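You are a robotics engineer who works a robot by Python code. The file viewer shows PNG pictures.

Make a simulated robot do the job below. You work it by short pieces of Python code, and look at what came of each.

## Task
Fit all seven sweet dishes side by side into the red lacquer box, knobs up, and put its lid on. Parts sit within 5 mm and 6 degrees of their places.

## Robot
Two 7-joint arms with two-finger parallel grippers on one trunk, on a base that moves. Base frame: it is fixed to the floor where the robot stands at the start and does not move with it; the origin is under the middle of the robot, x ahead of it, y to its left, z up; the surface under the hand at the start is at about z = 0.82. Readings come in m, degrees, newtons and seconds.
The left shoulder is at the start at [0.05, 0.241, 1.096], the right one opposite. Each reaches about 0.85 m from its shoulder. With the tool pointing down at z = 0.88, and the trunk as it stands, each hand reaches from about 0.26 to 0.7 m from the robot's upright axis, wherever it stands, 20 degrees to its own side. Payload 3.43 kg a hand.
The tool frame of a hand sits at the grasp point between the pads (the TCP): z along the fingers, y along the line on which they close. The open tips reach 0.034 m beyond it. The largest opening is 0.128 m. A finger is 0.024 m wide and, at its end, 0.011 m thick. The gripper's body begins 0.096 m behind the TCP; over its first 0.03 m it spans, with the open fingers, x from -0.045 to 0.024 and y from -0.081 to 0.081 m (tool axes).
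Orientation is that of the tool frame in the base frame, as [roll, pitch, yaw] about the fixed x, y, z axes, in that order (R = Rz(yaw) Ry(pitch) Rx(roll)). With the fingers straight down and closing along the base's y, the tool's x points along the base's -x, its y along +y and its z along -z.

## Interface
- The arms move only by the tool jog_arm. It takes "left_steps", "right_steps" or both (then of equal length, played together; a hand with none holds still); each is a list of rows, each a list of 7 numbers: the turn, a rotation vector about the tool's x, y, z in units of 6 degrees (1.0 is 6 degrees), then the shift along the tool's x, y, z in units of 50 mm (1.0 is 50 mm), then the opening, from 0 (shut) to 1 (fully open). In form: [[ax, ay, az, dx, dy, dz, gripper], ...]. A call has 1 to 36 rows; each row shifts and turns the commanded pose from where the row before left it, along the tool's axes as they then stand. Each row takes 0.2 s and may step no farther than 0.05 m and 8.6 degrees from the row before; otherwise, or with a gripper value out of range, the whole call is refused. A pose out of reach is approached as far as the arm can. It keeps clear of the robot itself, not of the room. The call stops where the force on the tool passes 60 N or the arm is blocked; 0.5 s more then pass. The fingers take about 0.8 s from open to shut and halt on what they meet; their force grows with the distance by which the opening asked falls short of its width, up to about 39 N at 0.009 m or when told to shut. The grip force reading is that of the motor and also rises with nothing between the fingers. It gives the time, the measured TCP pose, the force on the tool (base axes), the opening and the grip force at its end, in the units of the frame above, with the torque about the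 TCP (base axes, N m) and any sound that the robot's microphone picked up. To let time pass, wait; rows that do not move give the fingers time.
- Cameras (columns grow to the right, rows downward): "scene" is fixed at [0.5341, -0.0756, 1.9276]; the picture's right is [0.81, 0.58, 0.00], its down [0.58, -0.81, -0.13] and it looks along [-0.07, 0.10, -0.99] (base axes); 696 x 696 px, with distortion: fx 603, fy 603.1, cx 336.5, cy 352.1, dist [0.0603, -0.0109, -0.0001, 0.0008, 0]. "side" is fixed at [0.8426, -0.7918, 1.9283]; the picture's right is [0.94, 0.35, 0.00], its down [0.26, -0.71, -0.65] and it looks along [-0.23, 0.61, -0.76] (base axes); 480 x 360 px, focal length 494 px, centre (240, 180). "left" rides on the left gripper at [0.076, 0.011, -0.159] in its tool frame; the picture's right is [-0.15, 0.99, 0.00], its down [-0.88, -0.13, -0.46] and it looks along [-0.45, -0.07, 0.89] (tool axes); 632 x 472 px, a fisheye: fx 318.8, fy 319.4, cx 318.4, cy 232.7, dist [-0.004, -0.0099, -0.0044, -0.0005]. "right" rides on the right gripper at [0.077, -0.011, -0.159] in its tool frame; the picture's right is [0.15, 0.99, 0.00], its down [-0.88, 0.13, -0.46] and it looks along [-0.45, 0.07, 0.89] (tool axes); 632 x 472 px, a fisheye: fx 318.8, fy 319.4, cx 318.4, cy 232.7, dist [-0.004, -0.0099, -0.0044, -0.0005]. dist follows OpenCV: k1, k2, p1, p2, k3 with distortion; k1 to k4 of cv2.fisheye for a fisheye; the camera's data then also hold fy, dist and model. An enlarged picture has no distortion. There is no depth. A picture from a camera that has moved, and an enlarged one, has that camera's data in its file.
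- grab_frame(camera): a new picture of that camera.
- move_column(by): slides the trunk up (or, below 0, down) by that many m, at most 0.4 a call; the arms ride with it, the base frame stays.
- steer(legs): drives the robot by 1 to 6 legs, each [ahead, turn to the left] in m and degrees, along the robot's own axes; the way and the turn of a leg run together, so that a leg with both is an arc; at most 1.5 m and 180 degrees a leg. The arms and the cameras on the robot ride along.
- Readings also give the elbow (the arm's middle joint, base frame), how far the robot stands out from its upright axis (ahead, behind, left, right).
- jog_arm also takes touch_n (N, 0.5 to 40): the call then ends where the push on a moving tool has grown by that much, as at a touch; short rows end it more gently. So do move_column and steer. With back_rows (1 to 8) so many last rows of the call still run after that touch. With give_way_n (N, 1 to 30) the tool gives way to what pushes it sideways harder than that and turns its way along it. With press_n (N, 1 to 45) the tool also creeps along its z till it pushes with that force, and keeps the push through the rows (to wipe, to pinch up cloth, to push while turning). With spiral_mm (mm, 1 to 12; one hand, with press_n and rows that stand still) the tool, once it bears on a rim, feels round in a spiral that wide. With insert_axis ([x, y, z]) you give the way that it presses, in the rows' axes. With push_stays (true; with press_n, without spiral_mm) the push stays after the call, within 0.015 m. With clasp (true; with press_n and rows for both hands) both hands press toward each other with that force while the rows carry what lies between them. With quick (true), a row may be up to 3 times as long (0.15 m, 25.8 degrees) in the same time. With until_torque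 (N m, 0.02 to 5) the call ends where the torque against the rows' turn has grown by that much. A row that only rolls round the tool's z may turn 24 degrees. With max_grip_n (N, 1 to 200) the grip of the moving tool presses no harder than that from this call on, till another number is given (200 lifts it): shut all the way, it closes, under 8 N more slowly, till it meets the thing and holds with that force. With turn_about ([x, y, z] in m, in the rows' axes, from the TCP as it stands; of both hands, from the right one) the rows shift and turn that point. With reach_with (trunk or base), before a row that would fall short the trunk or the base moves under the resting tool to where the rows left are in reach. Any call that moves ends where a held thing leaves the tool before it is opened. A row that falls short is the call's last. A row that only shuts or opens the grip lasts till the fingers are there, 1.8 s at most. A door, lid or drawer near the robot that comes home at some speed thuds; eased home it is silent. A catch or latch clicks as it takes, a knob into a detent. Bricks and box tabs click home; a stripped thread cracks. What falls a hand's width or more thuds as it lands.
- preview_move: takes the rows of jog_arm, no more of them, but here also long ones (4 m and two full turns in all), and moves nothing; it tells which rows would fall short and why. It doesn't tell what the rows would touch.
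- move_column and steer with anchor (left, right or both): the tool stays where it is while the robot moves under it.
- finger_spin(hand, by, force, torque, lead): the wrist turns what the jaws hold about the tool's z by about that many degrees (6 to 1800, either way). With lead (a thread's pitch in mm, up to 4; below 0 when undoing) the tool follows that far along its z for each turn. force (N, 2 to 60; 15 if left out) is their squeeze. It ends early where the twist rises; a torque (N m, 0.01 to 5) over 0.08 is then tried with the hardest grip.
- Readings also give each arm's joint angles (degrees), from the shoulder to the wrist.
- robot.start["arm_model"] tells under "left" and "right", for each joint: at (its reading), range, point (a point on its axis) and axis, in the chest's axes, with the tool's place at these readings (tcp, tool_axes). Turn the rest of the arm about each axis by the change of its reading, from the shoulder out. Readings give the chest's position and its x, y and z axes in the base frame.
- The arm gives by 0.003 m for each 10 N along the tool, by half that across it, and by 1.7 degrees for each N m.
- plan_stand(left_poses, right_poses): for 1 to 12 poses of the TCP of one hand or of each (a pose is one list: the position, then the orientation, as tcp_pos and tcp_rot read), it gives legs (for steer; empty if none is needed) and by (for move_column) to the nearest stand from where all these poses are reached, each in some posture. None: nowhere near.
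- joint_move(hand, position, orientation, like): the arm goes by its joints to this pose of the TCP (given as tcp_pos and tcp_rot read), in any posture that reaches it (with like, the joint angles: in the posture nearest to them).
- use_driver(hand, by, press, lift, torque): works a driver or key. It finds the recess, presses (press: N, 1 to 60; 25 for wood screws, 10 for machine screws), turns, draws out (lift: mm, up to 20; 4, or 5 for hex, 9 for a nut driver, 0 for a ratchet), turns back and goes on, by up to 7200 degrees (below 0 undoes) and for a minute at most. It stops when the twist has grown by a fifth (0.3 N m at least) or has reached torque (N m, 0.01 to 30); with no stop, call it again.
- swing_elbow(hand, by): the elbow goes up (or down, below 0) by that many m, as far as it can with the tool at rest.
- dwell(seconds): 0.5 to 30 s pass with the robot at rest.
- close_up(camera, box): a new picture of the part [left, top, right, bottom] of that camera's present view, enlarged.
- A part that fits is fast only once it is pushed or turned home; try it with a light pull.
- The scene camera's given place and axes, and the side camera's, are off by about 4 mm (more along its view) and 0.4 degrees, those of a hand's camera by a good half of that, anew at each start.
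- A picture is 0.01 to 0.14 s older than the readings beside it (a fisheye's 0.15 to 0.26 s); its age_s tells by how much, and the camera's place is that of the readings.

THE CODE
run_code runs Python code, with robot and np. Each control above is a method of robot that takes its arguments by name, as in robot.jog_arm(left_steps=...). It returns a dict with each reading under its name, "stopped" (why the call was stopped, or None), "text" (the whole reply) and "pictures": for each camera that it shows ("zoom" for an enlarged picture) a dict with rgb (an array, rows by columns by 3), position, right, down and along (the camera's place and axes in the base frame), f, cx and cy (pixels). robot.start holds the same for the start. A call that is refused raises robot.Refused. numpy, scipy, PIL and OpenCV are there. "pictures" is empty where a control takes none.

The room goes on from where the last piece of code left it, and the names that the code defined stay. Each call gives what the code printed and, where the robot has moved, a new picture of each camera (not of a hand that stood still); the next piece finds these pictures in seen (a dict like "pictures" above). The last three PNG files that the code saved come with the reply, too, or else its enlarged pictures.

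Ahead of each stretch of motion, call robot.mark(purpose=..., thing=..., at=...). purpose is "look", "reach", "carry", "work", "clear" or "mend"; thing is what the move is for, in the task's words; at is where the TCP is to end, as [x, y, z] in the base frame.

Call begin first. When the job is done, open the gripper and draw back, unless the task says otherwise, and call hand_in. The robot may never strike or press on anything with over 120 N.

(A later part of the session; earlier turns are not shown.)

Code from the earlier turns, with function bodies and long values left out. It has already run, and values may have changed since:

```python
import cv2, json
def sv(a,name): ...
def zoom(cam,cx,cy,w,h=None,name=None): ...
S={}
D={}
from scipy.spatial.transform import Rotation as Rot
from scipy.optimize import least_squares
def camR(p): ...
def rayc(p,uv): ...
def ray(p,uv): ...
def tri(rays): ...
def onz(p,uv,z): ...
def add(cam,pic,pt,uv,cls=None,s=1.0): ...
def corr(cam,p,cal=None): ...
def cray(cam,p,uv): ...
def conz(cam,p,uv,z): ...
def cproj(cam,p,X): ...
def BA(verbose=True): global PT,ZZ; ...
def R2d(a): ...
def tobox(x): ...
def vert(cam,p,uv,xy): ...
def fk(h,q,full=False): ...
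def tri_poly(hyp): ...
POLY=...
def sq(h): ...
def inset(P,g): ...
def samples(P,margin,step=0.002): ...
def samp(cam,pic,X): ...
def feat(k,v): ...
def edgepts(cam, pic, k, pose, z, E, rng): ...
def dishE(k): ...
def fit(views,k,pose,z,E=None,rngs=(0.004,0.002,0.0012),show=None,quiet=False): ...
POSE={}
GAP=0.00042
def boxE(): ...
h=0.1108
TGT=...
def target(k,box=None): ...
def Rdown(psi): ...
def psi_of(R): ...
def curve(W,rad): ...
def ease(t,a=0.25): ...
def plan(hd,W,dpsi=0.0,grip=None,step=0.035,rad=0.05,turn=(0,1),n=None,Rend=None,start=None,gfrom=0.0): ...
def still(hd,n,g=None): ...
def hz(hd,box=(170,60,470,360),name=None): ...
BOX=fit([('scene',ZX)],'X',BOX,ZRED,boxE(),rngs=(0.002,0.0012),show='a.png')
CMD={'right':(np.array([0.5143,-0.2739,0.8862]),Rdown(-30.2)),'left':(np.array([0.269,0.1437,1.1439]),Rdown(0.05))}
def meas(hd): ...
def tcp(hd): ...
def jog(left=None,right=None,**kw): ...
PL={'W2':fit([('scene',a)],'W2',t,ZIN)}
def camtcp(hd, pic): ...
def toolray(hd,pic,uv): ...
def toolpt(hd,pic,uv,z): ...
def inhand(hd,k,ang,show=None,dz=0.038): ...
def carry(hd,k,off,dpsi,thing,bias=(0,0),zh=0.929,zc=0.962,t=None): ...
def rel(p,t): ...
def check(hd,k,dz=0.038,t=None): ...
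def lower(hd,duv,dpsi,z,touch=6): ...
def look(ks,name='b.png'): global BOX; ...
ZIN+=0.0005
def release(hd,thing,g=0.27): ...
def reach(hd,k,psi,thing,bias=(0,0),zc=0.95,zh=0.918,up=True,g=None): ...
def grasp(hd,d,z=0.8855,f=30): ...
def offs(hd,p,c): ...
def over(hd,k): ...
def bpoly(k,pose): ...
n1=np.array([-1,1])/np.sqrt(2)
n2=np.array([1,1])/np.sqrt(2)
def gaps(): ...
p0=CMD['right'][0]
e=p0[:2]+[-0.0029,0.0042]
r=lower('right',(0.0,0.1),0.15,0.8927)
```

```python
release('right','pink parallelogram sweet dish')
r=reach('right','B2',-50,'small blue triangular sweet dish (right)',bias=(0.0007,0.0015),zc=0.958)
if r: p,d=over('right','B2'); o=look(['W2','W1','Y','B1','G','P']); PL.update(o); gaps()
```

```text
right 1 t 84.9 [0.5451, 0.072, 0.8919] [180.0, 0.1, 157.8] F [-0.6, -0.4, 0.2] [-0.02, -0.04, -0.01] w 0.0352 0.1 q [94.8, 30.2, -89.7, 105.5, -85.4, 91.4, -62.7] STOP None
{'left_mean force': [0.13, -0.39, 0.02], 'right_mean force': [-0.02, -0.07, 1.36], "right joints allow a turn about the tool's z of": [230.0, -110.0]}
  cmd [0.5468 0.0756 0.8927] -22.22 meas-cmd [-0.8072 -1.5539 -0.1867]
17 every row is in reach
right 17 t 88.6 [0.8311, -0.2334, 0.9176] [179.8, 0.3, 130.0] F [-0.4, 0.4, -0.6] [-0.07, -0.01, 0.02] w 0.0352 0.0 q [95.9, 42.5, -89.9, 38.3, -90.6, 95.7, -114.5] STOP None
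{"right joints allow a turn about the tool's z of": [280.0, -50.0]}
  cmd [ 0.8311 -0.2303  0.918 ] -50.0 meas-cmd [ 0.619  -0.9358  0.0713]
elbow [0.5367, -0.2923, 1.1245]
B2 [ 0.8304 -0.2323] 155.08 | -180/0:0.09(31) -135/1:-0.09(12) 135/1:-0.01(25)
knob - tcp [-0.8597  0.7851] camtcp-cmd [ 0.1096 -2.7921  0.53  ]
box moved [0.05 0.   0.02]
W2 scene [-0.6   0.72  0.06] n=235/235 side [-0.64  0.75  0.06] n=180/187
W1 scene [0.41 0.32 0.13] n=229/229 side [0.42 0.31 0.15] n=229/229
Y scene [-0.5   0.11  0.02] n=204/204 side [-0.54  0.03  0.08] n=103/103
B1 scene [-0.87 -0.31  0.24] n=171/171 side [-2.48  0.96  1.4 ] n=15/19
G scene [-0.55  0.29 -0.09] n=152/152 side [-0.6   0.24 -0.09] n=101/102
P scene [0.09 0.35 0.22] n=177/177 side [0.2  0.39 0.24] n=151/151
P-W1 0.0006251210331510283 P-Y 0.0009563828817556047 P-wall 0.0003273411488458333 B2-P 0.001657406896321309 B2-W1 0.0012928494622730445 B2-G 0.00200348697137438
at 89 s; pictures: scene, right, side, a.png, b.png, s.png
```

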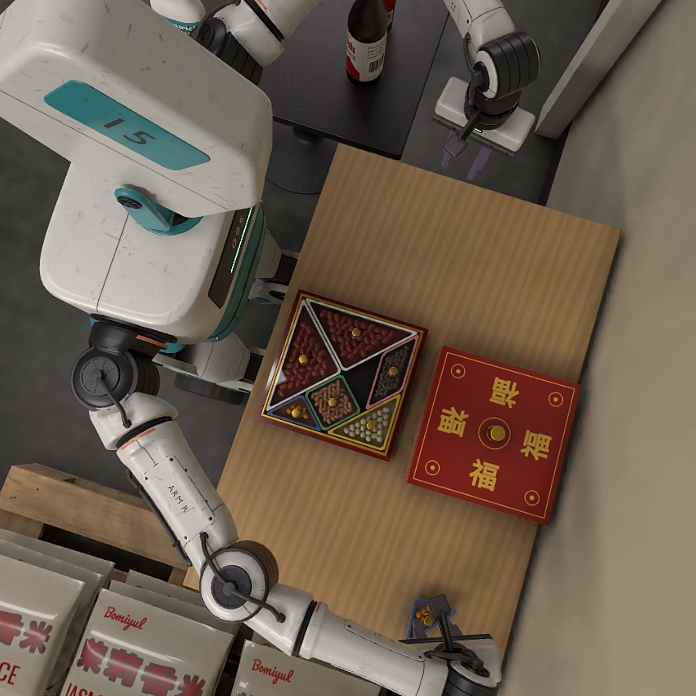

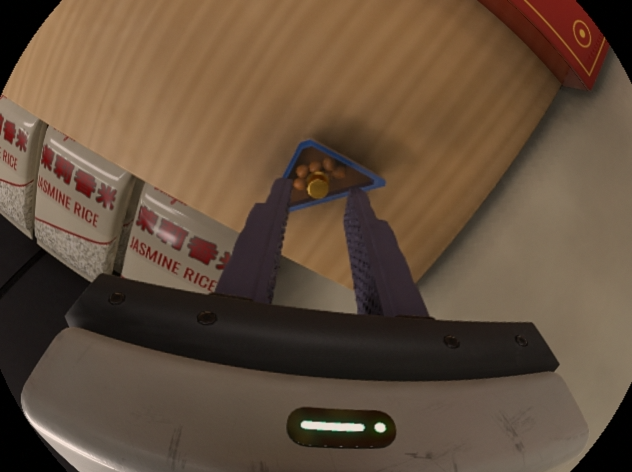

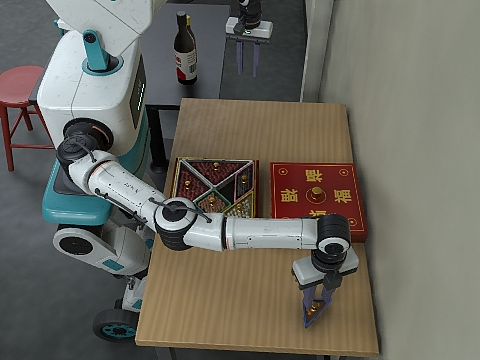

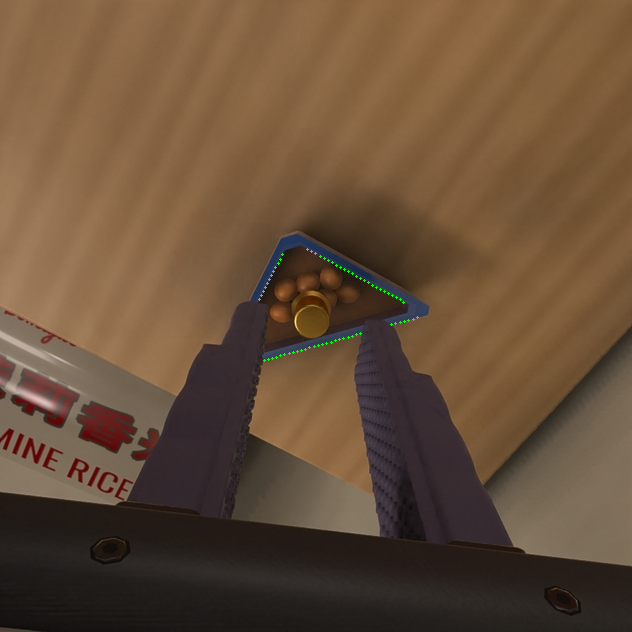

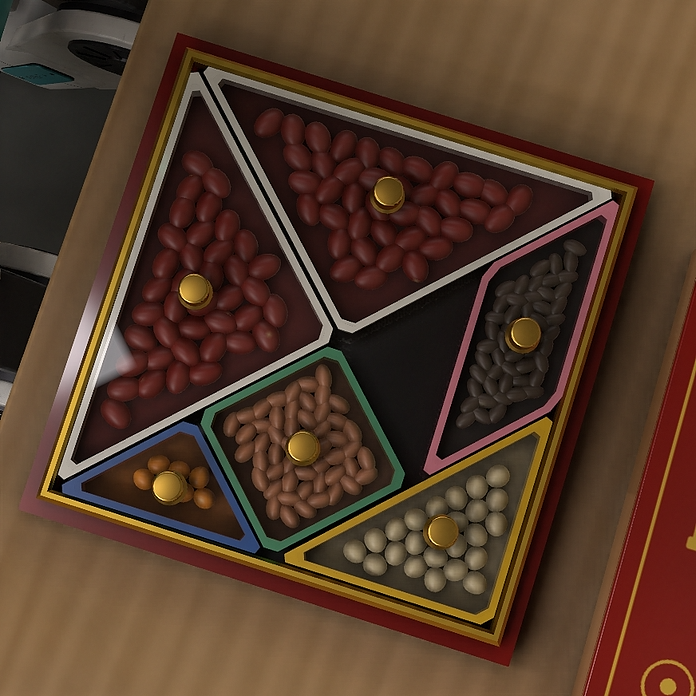

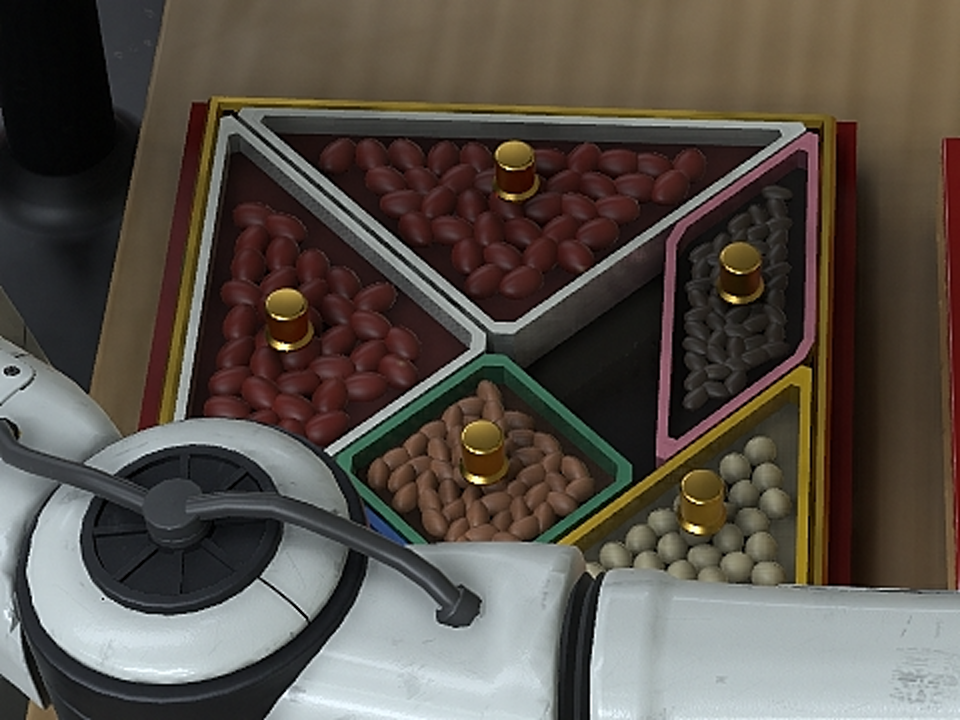

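```python
TGT['B2']=(h/3-0.0004,-0.0008,180)
if grasp('right',d*0.8,z=0.8855):
    p,c,H=inhand('right','B2',POSE['B2'][2],dz=0.037)
    dps=(np.degrees(target('B2')[2]-p[2])+180)%360-180-0.1
    r=carry('right','B2',offs('right',p,c),dps,'small blue triangular sweet dish (right)',bias=(0.0005,0.001),zh=0.9285)
    if r: H=check('right','B2',dz=0.037)
```

```text
right 4 t 90.3 [0.8302, -0.2323, 0.8865] [179.8, 0.2, 130.1] F [-0.2, -0.5, -0.2] [0.02, -0.01, 0.03] w 0.0352 0.1 q [92.4, 43.8, -89.8, 40.7, -90.4, 92.3, -113.4] STOP None
{"right joints allow a turn about the tool's z of": [280.0, -50.0]}
  cmd [ 0.8304 -0.2297  0.8855] -50.0 meas-cmd [ 0.1618 -1.1201  0.6362]
right 1 t 91.7 [0.8301, -0.2324, 0.8865] [180.0, 0.1, 130.0] F [0.6, -1.0, -0.7] [-0.01, -0.01, -0.01] w 0.0138 30.2 q [92.4, 43.8, -89.8, 40.7, -90.4, 92.4, -113.4] STOP None
{'left_mean force': [-0.32, -0.06, -0.35], 'right_mean force': [-0.23, 0.06, 0.16], "right joints allow a turn about the tool's z of": [280.0, -50.0]}
  cmd [ 0.8304 -0.2297  0.8855] -50.0 meas-cmd [-0.0855 -1.2293  0.6356]
B2 [ 0.8285 -0.2323] 154.99 | -180/0:0.06(22) -135/1:-0.00(25) 135/1:0.01(25)
  off in tool [ 0.5312  0.1193 -0.0009] rel ang 204.99118170311124
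20 every row is in reach
right 20 t 96.2 [0.5117, 0.0313, 0.9298] [179.8, -0.3, 172.8] F [0.5, 0.0, -0.8] [-0.02, -0.02, 0.01] w 0.0138 30.8 q [98.9, 37.7, -86.7, 116.8, -79.6, 94.4, -73.4] STOP None
{"right joints allow a turn about the tool's z of": [250.0, -100.0]}
  cmd [0.5118 0.0336 0.9285] -7.05 meas-cmd [ 0.6904 -1.4795  1.2127]
B2 [0.5116 0.0301] 197.59 | -180/0:0.10(11) -135/1:0.00(25) 135/1:-0.00(25)
   hand dish [-0.09 -2.83 -0.45]
X [0.4742 0.0201] 17.9 | -180/0:0.05(54) -180/2:-0.09(67) 0/0:-0.95(13) 90/0:-0.16(78) 90/2:0.17(74)
   hand box [-2.24 -1.59 -0.14]
W2 [ 0.404  -0.0037] 17.95 | -180/0:0.09(101) -45/0:0.09(70) 45/0:1.02(53)
   hand W2 [-1.87 -3.11 -0.15]
W1 [0.4537 0.0914] 288.1 | -180/0:0.19(101) 45/0:0.18(70) 135/1:-0.80(64)
   hand W1 [-0.01 -1.56 -0.07]
Y [ 0.5685 -0.0295] 332.9 | -45/0:0.05(47) 0/1:-0.03(40) 45/0:1.33(6)
   hand Y [-1.33 -4.11 -0.17]
B1 [ 0.4501 -0.0879] 108.3 | -180/0:0.18(46) -135/1:-0.98(25) 135/1:-0.20(25)
   hand B1 [-1.44 -3.98  0.02]
G [ 0.4914 -0.0345] 63.45 | -180/0:0.41(31) -90/0:0.49(31) -90/1:-0.41(28) 0/0:0.53(31)
   hand G [-0.91 -3.3   0.5 ]
P [0.5474 0.0739] 108.51 | -135/0:0.21(12) -135/1:-0.01(26) -90/0:-0.00(36)
   hand P [ 0.76 -1.52  0.25]
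B2 [0.5129 0.0315] 197.64 | -135/1:0.01(19) -45/0:-0.74(1) 0/1:0.02(23)
    side [ 1.59 -1.86 -0.4 ]
B2 [0.5113 0.0353] 188.95 | -180/0:-0.01(11) -45/0:0.00(1)
    scene [ 1.23  2.19 -9.09]
at 96 s; pictures: scene, right, side, a.png, c_side.png, c_scene.png
```

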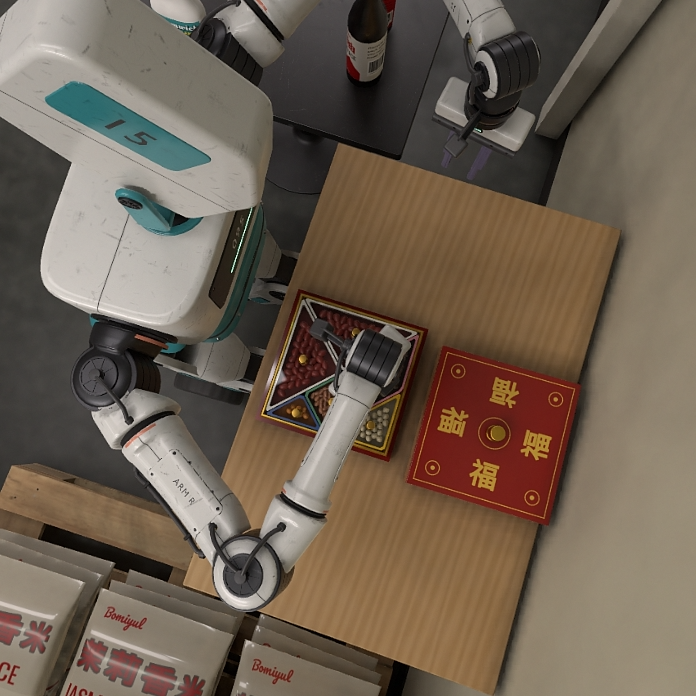

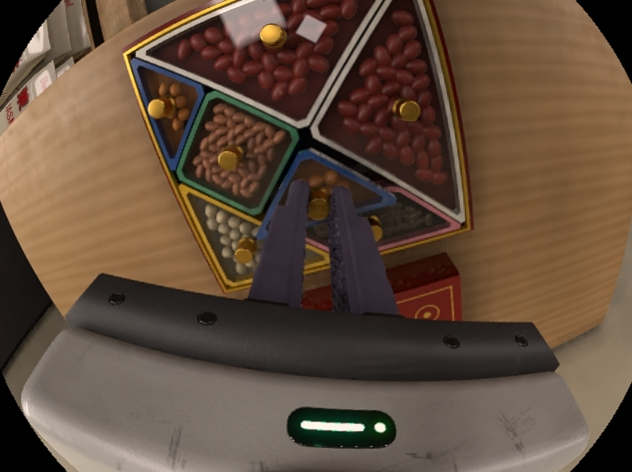

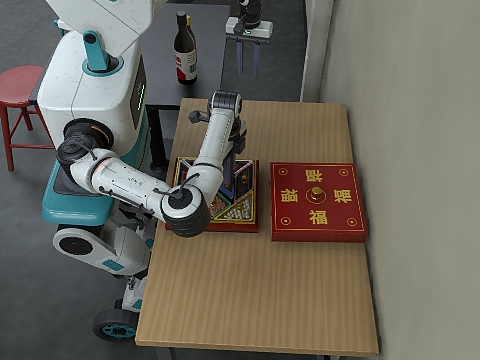

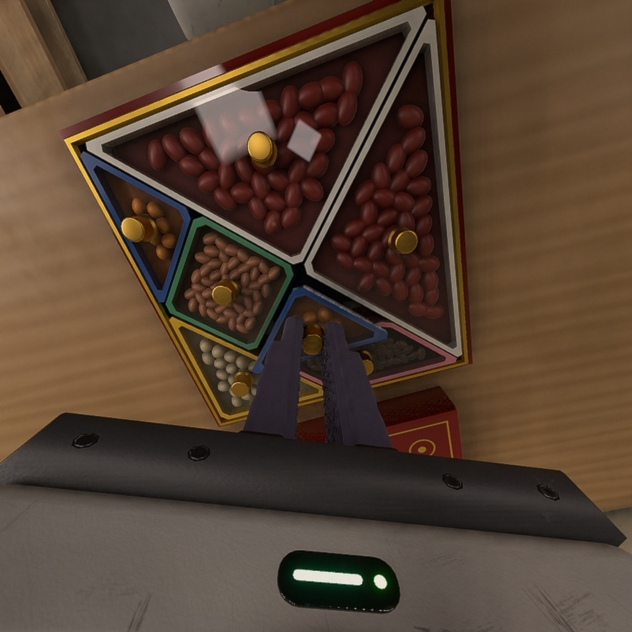

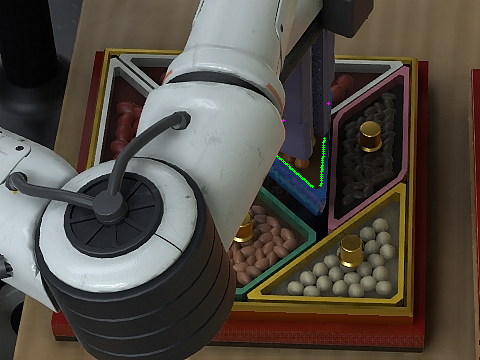

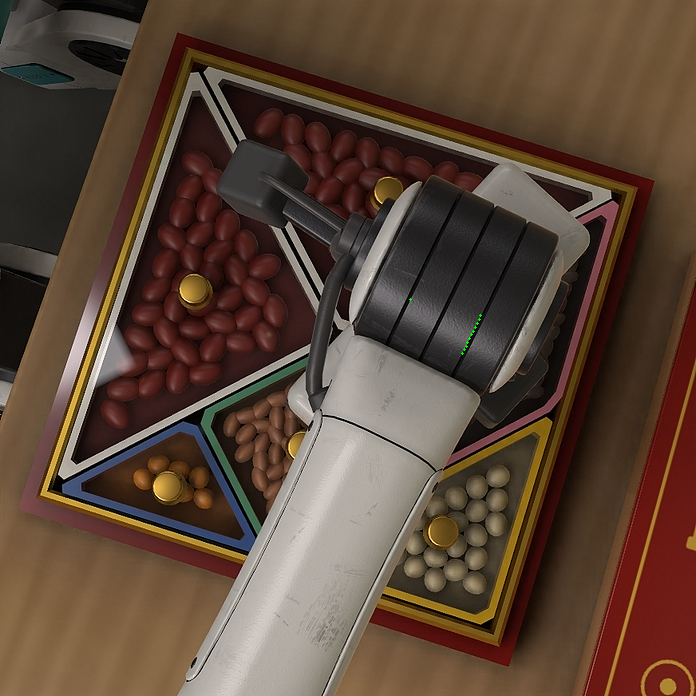

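```python
def refit_cam(hd,H,obs):
    X=np.array([x for x,_ in obs]); U=np.array([u for _,u in obs],float)
    def mk(e):
        q=dict(H); Rz=Rot.from_rotvec(e[3:]).as_matrix(); q['position']=np.array(H['position'])+e[:3]
        for a in ('right','down','along'): q[a]=Rz@np.array(H[a])
        return q
    s=least_squares(lambda e:np.r_[(cproj(hd,mk(e),X)-U).ravel()/0.7,e[3:]/np.radians(0.2)],np.zeros(6),x_scale=0.001)
    print(s.x[:3]*1000,np.degrees(s.x[3:]),s.fun.round(1)); return mk(s.x)
kz=ZIN+0.0175
Hc=refit_cam('right',H,[([*PL[k][:2],kz],u) for k,u in {'W2':(260,146),'W1':(406,241),'G':(223,294),'B1':(132,229),'Y':(239,385)}.items()])
c=camtcp('right',Hc); print(c)
for dz in (0.037,0.038):
    p=fit([('right',Hc)],'B2',target('B2'),c[2]-dz); print(rel(p,target('B2')))
for j in ('G','W1','P','Y'): print(rel(fit([('right',Hc)],j,PL[j],ZIN,rngs=(0.0012,0.001)),PL[j]))
a=zoom('side',232,190,70)
print(rel(fit([('side',a)],'B2',target('B2'),c[2]-0.0375),target('B2')))
```

```text
[ 0.5287  2.6634 -0.573 ] [ 0.035  -0.1913  0.1399] [-0.7 -0.1 -1.  -0.5 -1.  -0.4  1.8 -1.4  1.2  3.1  0.2 -1.   0.7]
[0.5134 0.0329 0.9297]
B2 [0.5128 0.0331] 197.72 | -180/0:0.11(11) -135/1:-0.00(25) 135/1:-0.00(25)
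[ 1.95 -0.36 -0.32]
B2 [0.5131 0.0331] 197.63 | -180/0:0.20(11) -135/1:-0.10(25) 135/1:-0.09(25)
[ 2.22 -0.43 -0.41]
G [ 0.4925 -0.0312] 63.06 | -180/0:0.38(31) -90/0:0.23(31) -90/1:-0.27(28) 0/0:0.32(31)
[ 1.12 -0.48  0.1 ]
W1 [0.4548 0.0941] 288.27 | -180/0:0.17(101) 45/0:0.18(70) 135/1:-0.88(64)
[1.76 0.61 0.1 ]
P [0.5429 0.0657] 108.65 | -135/0:0.07(12) -135/1:-0.03(26)
[-6.12 -7.94  0.39]
Y [ 0.5693 -0.0262] 333.06 | -45/0:0.01(47) 0/1:0.00(40) 45/0:0.34(1)
[ 0.48 -1.28 -0.  ]
B2 [0.5128 0.0319] 197.79 | -135/1:0.00(19) -45/0:-0.35(1) 0/1:0.02(22)
[ 1.54 -1.5  -0.25]
at 96 s; pictures: 189_zoom.png
```

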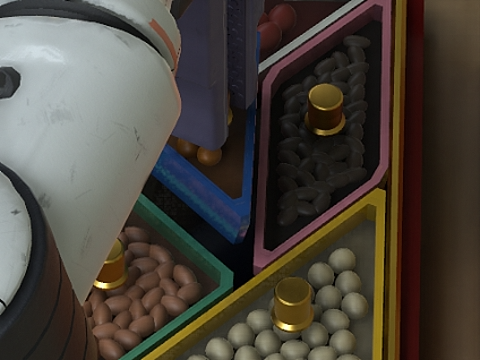

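```python
r=lower('right',(-1.3,0.5),0.2,0.8927)
o=look(['W2','W1','Y','B1','G','P','B2']); H=hz('right',(200,80,440,320),'a.png')
```

```text
right 7 t 98.3 [0.5094, 0.0326, 0.8946] [179.9, 0.0, 173.2] F [0.1, -0.3, 2.6] [0.06, -0.04, -0.02] w 0.0138 30.7 q [95.1, 37.7, -89.2, 118.4, -84.6, 91.4, -72.7] STOP None
{"right joints allow a turn about the tool's z of": [240.0, -100.0]}
  cmd [0.5105 0.0337 0.8927] -6.85 meas-cmd [-0.4846 -0.327   1.7352]
box moved [-0.07  0.02  0.03]
W2 scene [-0.61  0.7   0.06] n=207/209 side [-0.68  0.8   0.05] n=100/105
W1 scene [0.22 0.4  0.12] n=155/164 side [0.45 0.3  0.15] n=97/102
Y scene [-0.54  0.11 -0.01] n=125/126 side [-0.59 -0.03  0.04] n=157/157
B1 scene [-0.86 -0.31  0.25] n=170/170 side [-0.19 -1.    0.79] n=1/1
G scene [-0.58  0.35 -0.09] n=56/56 side [-0.52  0.2   0.02] n=50/50
P scene [0.1  0.36 0.24] n=119/120 side [0.18 0.36 0.24] n=151/151
B2 scene [-0.13  0.08 -0.58] n=5/9 side [-0.78  1.13 -0.24] n=40/40
at 98 s; pictures: scene, right, side, b.png, s.png, a.png
```

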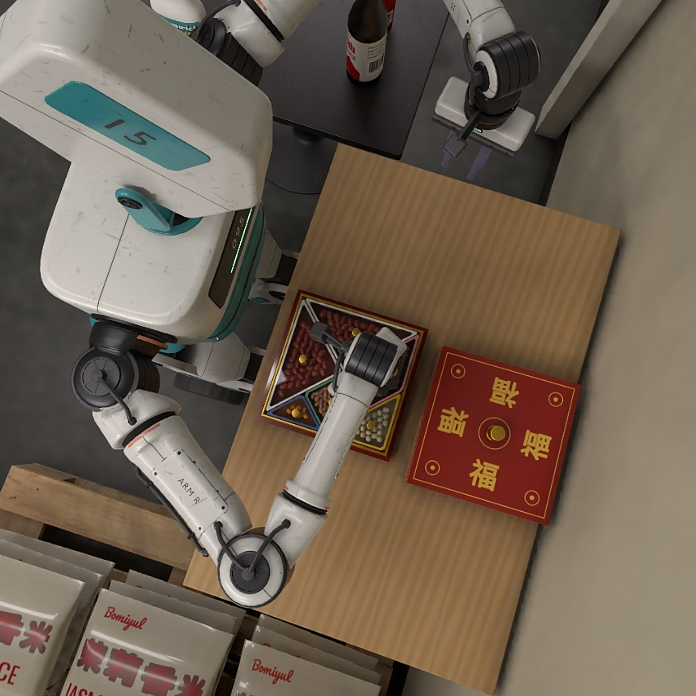

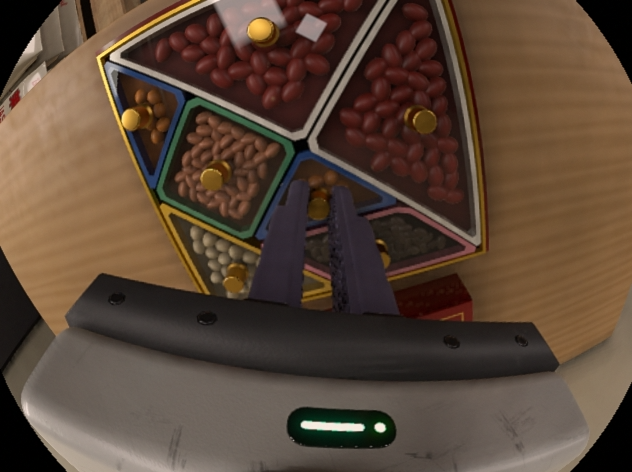

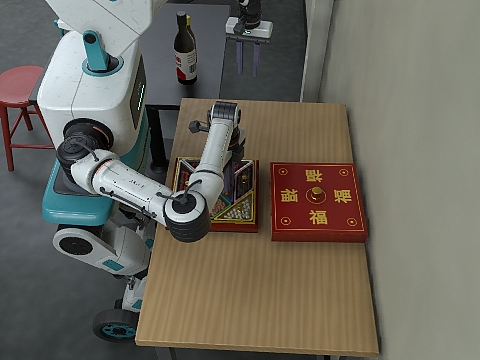

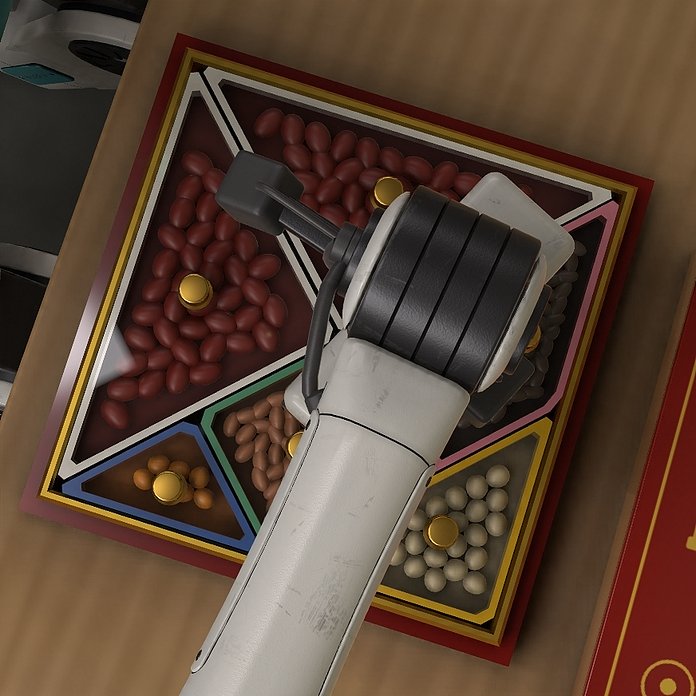

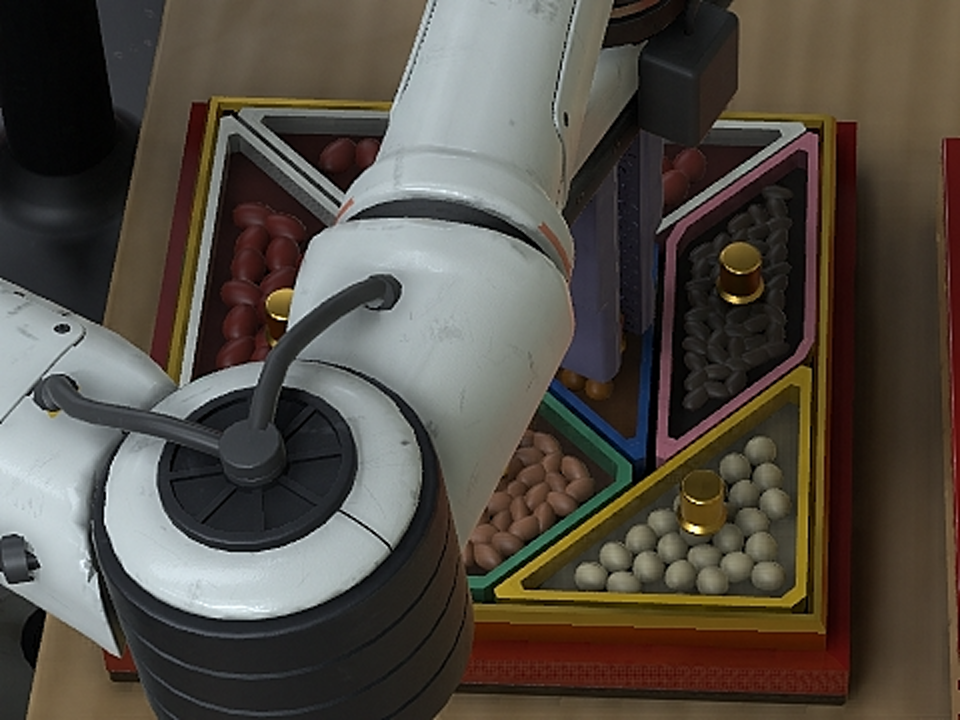

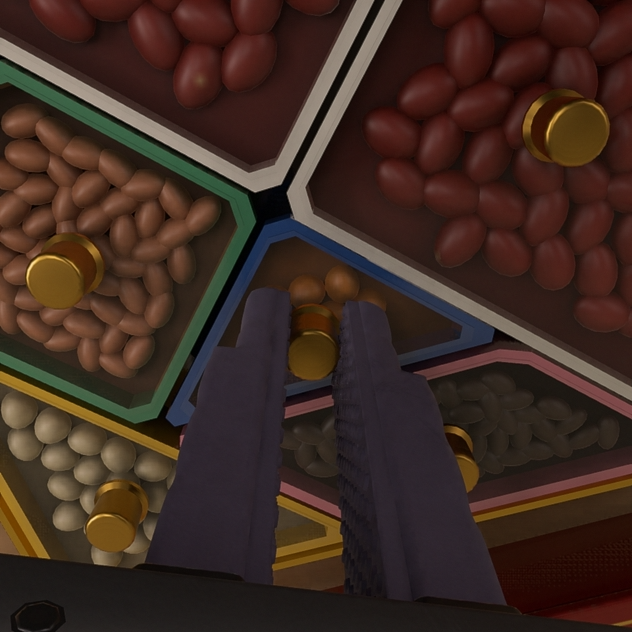

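```python
release('right','small blue triangular sweet dish (right)',g=0.24)
p0,R_=CMD['right']; e=PT['kL'][:2]+[0.0003,0.0018]
rows=plan('right',[[p0[0],p0[1],0.962],[e[0],e[1],0.962],[e[0],e[1],0.937]],dpsi=-15,grip=0.42,step=0.04,rad=0.035,turn=(0.2,0.95),gfrom=0.3)
print(robot.preview_move(right_steps=rows)['text'])
robot.mark(purpose='reach',thing='lid of the red lacquer box',at=[float(e[0]),float(e[1]),0.9005])
r=jog(right=rows)
o=look(['W2','W1','Y','B1','G','P','B2']); PL.update(o); gaps()
HL=hz('right',(200,80,440,320),'a.png')
```

```text
right 1 t 99.1 [0.5099, 0.0312, 0.8915] [179.9, 0.0, 173.3] F [0.4, -0.2, 0.1] [0.03, 0.01, 0.0] w 0.0306 0.1 q [95.0, 37.7, -89.3, 118.5, -84.8, 91.3, -72.7] STOP None
{'left_mean force': [0.01, 0.13, 0.06], 'right_mean force': [0.0, -0.4, 1.29], "right joints allow a turn about the tool's z of": [240.0, -100.0]}
  cmd [0.5105 0.0337 0.8927] -6.85 meas-cmd [-0.3276 -1.0414 -0.4261]
every row is in reach
right 11 t 101.8 [0.751, 0.0904, 0.9374] [-179.9, -0.1, 158.4] F [-0.6, 0.3, -0.4] [-0.01, 0.01, -0.01] w 0.0534 0.0 q [97.7, 11.2, -90.2, 41.3, -85.9, 96.7, -108.3] STOP None
{"right joints allow a turn about the tool's z of": [280.0, -60.0]}
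  cmd [0.7515 0.0913 0.937 ] -21.85 meas-cmd [0.325  0.1538 0.0068]
box moved [0.11 0.01 0.02]
W2 scene [-0.6   0.73  0.07] n=235/235 side [-0.65  0.69  0.07] n=135/144
W1 scene [0.41 0.32 0.13] n=229/229 side [ 1.28  0.31 -1.24] n=14/24
Y scene [-0.5   0.11  0.03] n=198/199 side [-0.58 -0.02  0.04] n=157/157
B1 scene [-0.87 -0.31  0.25] n=171/171 side [-0.9  -0.37  0.28] n=100/100
G scene [-0.54  0.3  -0.09] n=152/152 side [-0.6   0.21 -0.07] n=118/118
P scene [0.09 0.36 0.22] n=177/177 side [0.21 0.34 0.19] n=118/118
B2 scene [-0.75  0.94  0.18] n=102/102 side [-0.67  1.02  0.24] n=66/66
P-W1 0.0006194147729621127 P-Y 0.0009502491239502531 P-wall 0.0003257428762583753 B2-P 0.0022423338636690243 B2-W1 0.00015763264715600814 B2-G 0.001831328356016945
at 102 s; pictures: scene, right, side, b.png, s.png, a.png
```

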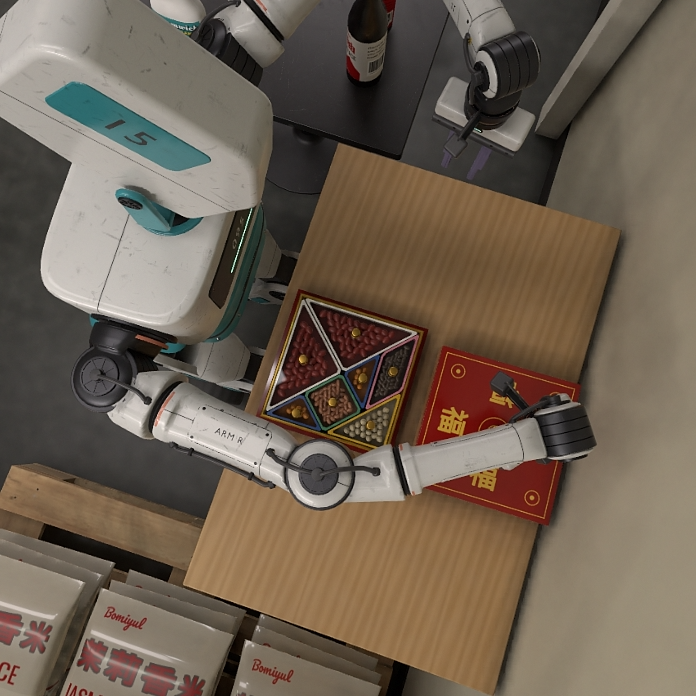

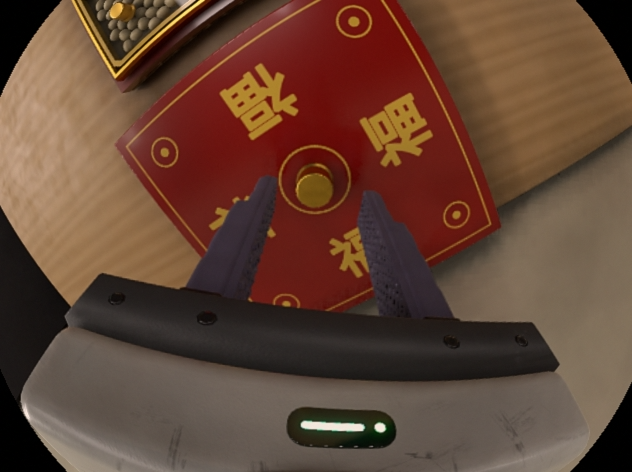

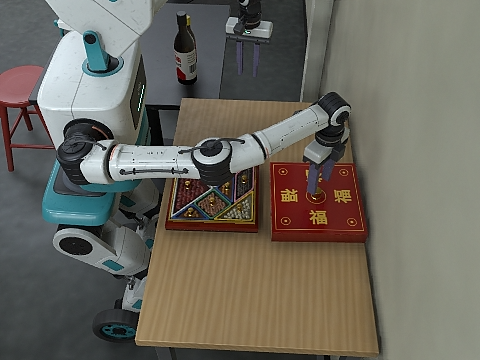

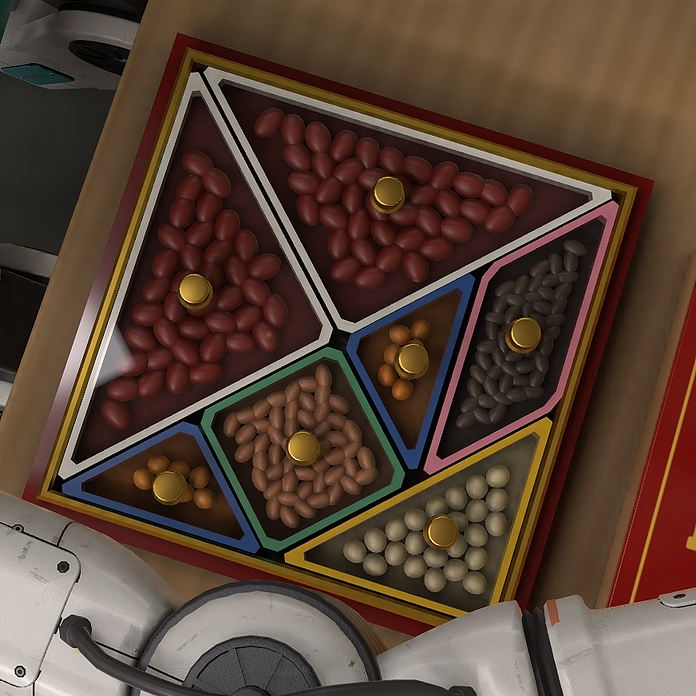

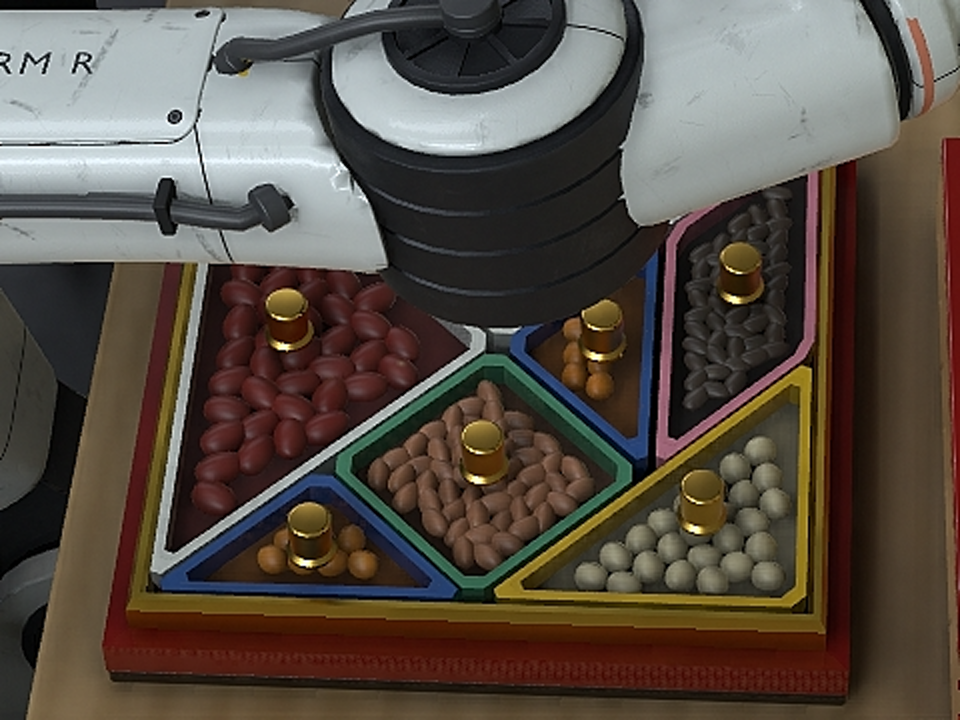

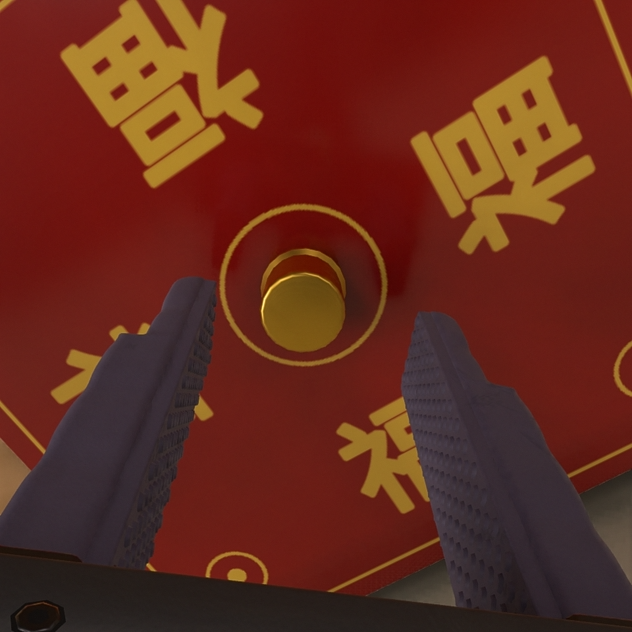

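```python
q=[conz('scene',S['L'],u,ZZ['lid']) for u in [(177,45),(640,178),(526,650),(51,508)]]
hl=np.mean([np.linalg.norm(q[i]-q[i-1]) for i in range(4)])/2; print(hl)
def lidE():
    Po,No=samples(sq(hl+0.0008),0.006,0.003); Pi,Ni=samples(sq(hl-0.0008),0.006,0.003)
    return [(Po,No,0,'gold',0,-9),(Pi,-Ni,0,'gold',1,-9)]
LP=fit([('scene',S['L'])],'L',[*PT['kL'][:2],np.radians(19.2)],ZZ['lid'],lidE())
fit([('side',D['L'])],'L',LP,ZZ['lid'],lidE())
H=hz('right',(110,0,530,420)); c=camtcp('right',H)
for z in (ZZ['lid'],ZZ['lid']+0.001):
    p=fit([('right',H)],'L',LP,z,lidE(),show='a.png'); print((p[:2]-c[:2])*1000,c)
print((conz('right',HL,(303.5,312),ZZ['lknob'])-c)*1000)
```

```text
0.1147681073291665
L [0.7513 0.0892] 19.17 | -180/0:-0.40(74) -90/0:-0.31(74) -90/1:0.39(72) 0/0:-0.30(74) 0/1:0.50(72) 90/0:-0.29(74) 90/1:0.41(72) 180/1:0.40(72)
L [0.7514 0.0892] 19.19 | -180/0:-0.30(74) -90/0:-0.21(74) -90/1:0.59(72) 0/0:-0.30(74) 0/1:0.50(72) 90/0:-0.29(74) 90/1:0.41(72) 180/1:0.40(72)
L [0.75   0.0865] 19.08 | -180/0:0.21(74) -90/0:0.30(40) -90/1:0.20(72) 0/0:0.68(39) 0/1:0.09(72) 90/0:0.20(74) 90/1:0.30(38) 180/1:0.06(36)
[-0.6803 -2.4276] [0.7507 0.0889 0.938 ]
L [0.7501 0.0864] 19.07 | -180/0:0.09(74) -90/0:-0.48(40) -90/1:0.42(72) 0/0:0.01(39) 0/1:0.21(72) 90/0:-0.02(74) 90/1:0.78(38) 180/1:0.69(36)
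[-0.5551 -2.5168] [0.7507 0.0889 0.938 ]
[ -1.2669  -2.1817 -52.4484]
at 102 s; pictures: a.png
```

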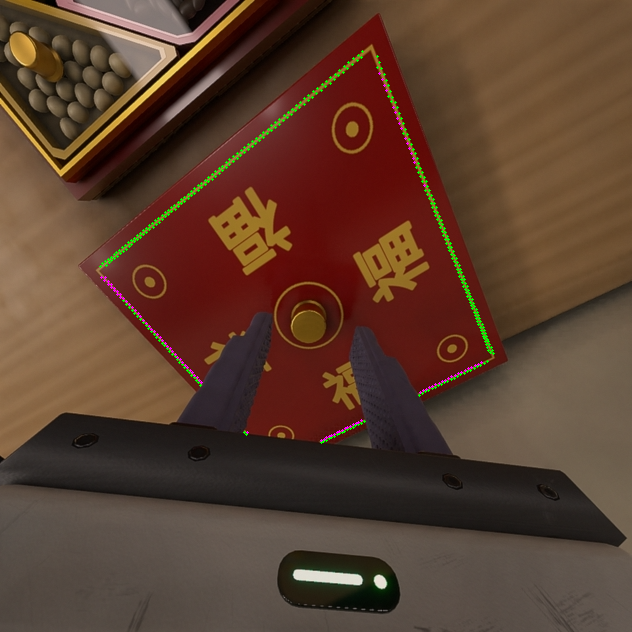

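```python
hl-=0.00035
def lidhand():
    H=hz('right',(110,0,530,420)); c=camtcp('right',H)
    p=fit([('right',H)],'L',[c[0],c[1],np.radians(psi_of(meas('right')[1])+40.8)],c[2]-0.038,lidE(),show='a.png'); print('  off',offs('right',p,c)*1000)
    return p,c
def lidcheck(z=None):
    z=meas('right')[0][2]-0.038 if z is None else z
    a=zoom('scene',345,375,210); s=zoom('side',212,185,140)
    for dz in (0,0.001):
        for cam,pic in (('scene',a),('side',s)):
            p=fit([(cam,pic)],'L',BOX,z+dz,lidE(),quiet=dz>0); print('   ',cam,round(z+dz,4),rel(p,BOX))
    sv(a['rgb'],'b.png'); sv(cv2.resize(s['rgb'],None,fx=2,fy=2,interpolation=cv2.INTER_CUBIC),'s.png')
if grasp('right',[-0.0008,-0.0021],z=0.9003,f=200):
    p,c=lidhand(); off=offs('right',p,c); dps=np.degrees(BOX[2]-p[2])-0.05
    p0,R_=CMD['right']; e=BOX[:2]-Rdown(psi_of(R_)+dps).apply([off[0],off[1],0])[:2]+[0.0003,0.0008]
    rows=plan('right',[[p0[0],p0[1],0.985],[e[0],e[1],0.985],[e[0],e[1],0.943]],dpsi=dps,step=0.028,rad=0.025)
    tx=robot.preview_move(right_steps=rows)['text']; print(tx)
    if 'every row is in reach' in tx and abs(dps)<3 and np.abs(off).max()<0.004:
        robot.mark(purpose='carry',thing='lid of the red lacquer box',at=[float(e[0]),float(e[1]),0.9225])
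        r=jog(right=rows); lidhand(); lidcheck()
```

```text
right 4 t 103.7 [0.7508, 0.0874, 0.9005] [-179.9, -0.1, 158.4] F [0.2, -0.6, 0.1] [0.02, 0.01, 0.0] w 0.0534 0.0 q [94.5, 12.9, -90.9, 44.8, -86.9, 93.3, -106.8] STOP None
{"right joints allow a turn about the tool's z of": [280.0, -60.0]}
  cmd [0.7507 0.0892 0.9003] -21.85 meas-cmd [0.2552 0.161  0.6486]
right 1 t 104.8 [0.7508, 0.0872, 0.9004] [-179.9, -0.1, 158.1] F [-0.4, 0.4, -0.7] [0.02, 0.0, -0.01] w 0.0247 39.0 q [94.5, 13.0, -90.9, 44.9, -86.9, 93.3, -106.4] STOP None
{'left_mean force': [0.28, -0.12, -0.07], 'right_mean force': [-0.21, 0.09, -0.47], "right joints allow a turn about the tool's z of": [280.0, -60.0]}
  cmd [0.7507 0.0892 0.9003] -21.85 meas-cmd [ 0.302  -0.2062  0.5921]
L [0.7499 0.0881] 19.14 | -180/0:0.10(73) -90/0:0.40(45) -90/1:0.10(72) 0/0:0.60(31) 0/1:0.00(72) 90/0:0.20(73) 90/1:0.10(45) 180/1:0.00(30)
  off [0.3694 0.0692]
every row is in reach
right 19 t 109.0 [0.4757, 0.0204, 0.9427] [-179.9, 0.0, 156.9] F [0.8, -0.7, -3.0] [-0.01, -0.01, 0.03] w 0.0247 39.1 q [101.5, 38.3, -85.6, 123.9, -76.1, 94.5, -50.7] STOP None
{"right joints allow a turn about the tool's z of": [260.0, -120.0]}
  cmd [0.4765 0.0228 0.943 ] -23.0 meas-cmd [-0.438  -1.4328 -0.7816]
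L [0.4759 0.0199] 18.03 | -180/0:0.10(73) -90/0:0.40(45) -90/1:0.10(72) 0/0:0.59(31) 0/1:-0.00(72) 90/0:0.20(73) 90/1:0.10(45) 180/1:0.00(30)
  off [0.2879 0.0631]
L [0.476  0.0218] 18.07 | -180/0:-0.10(70) -90/0:-0.10(52) -90/1:0.20(72) 0/0:0.00(73) 0/1:0.20(69) 90/0:-0.00(73) 90/1:0.20(51) 180/1:0.20(72)
    scene 0.9042 [-0.01 -0.44  0.03]
L [0.4762 0.021 ] 18.05 | -180/0:-0.10(48) -90/0:-0.01(39) -90/1:0.49(32) 0/0:-0.02(73) 0/1:0.38(49) 90/0:-0.15(34) 90/1:0.31(37) 180/1:0.25(72)
    side 0.9042 [-0.06 -1.35  0.01]
    scene 0.9052 [ 0.01 -0.6   0.04]
    side 0.9052 [-0.01 -2.12 -0.04]
at 109 s; pictures: scene, right, side, a.png, b.png, s.png
```

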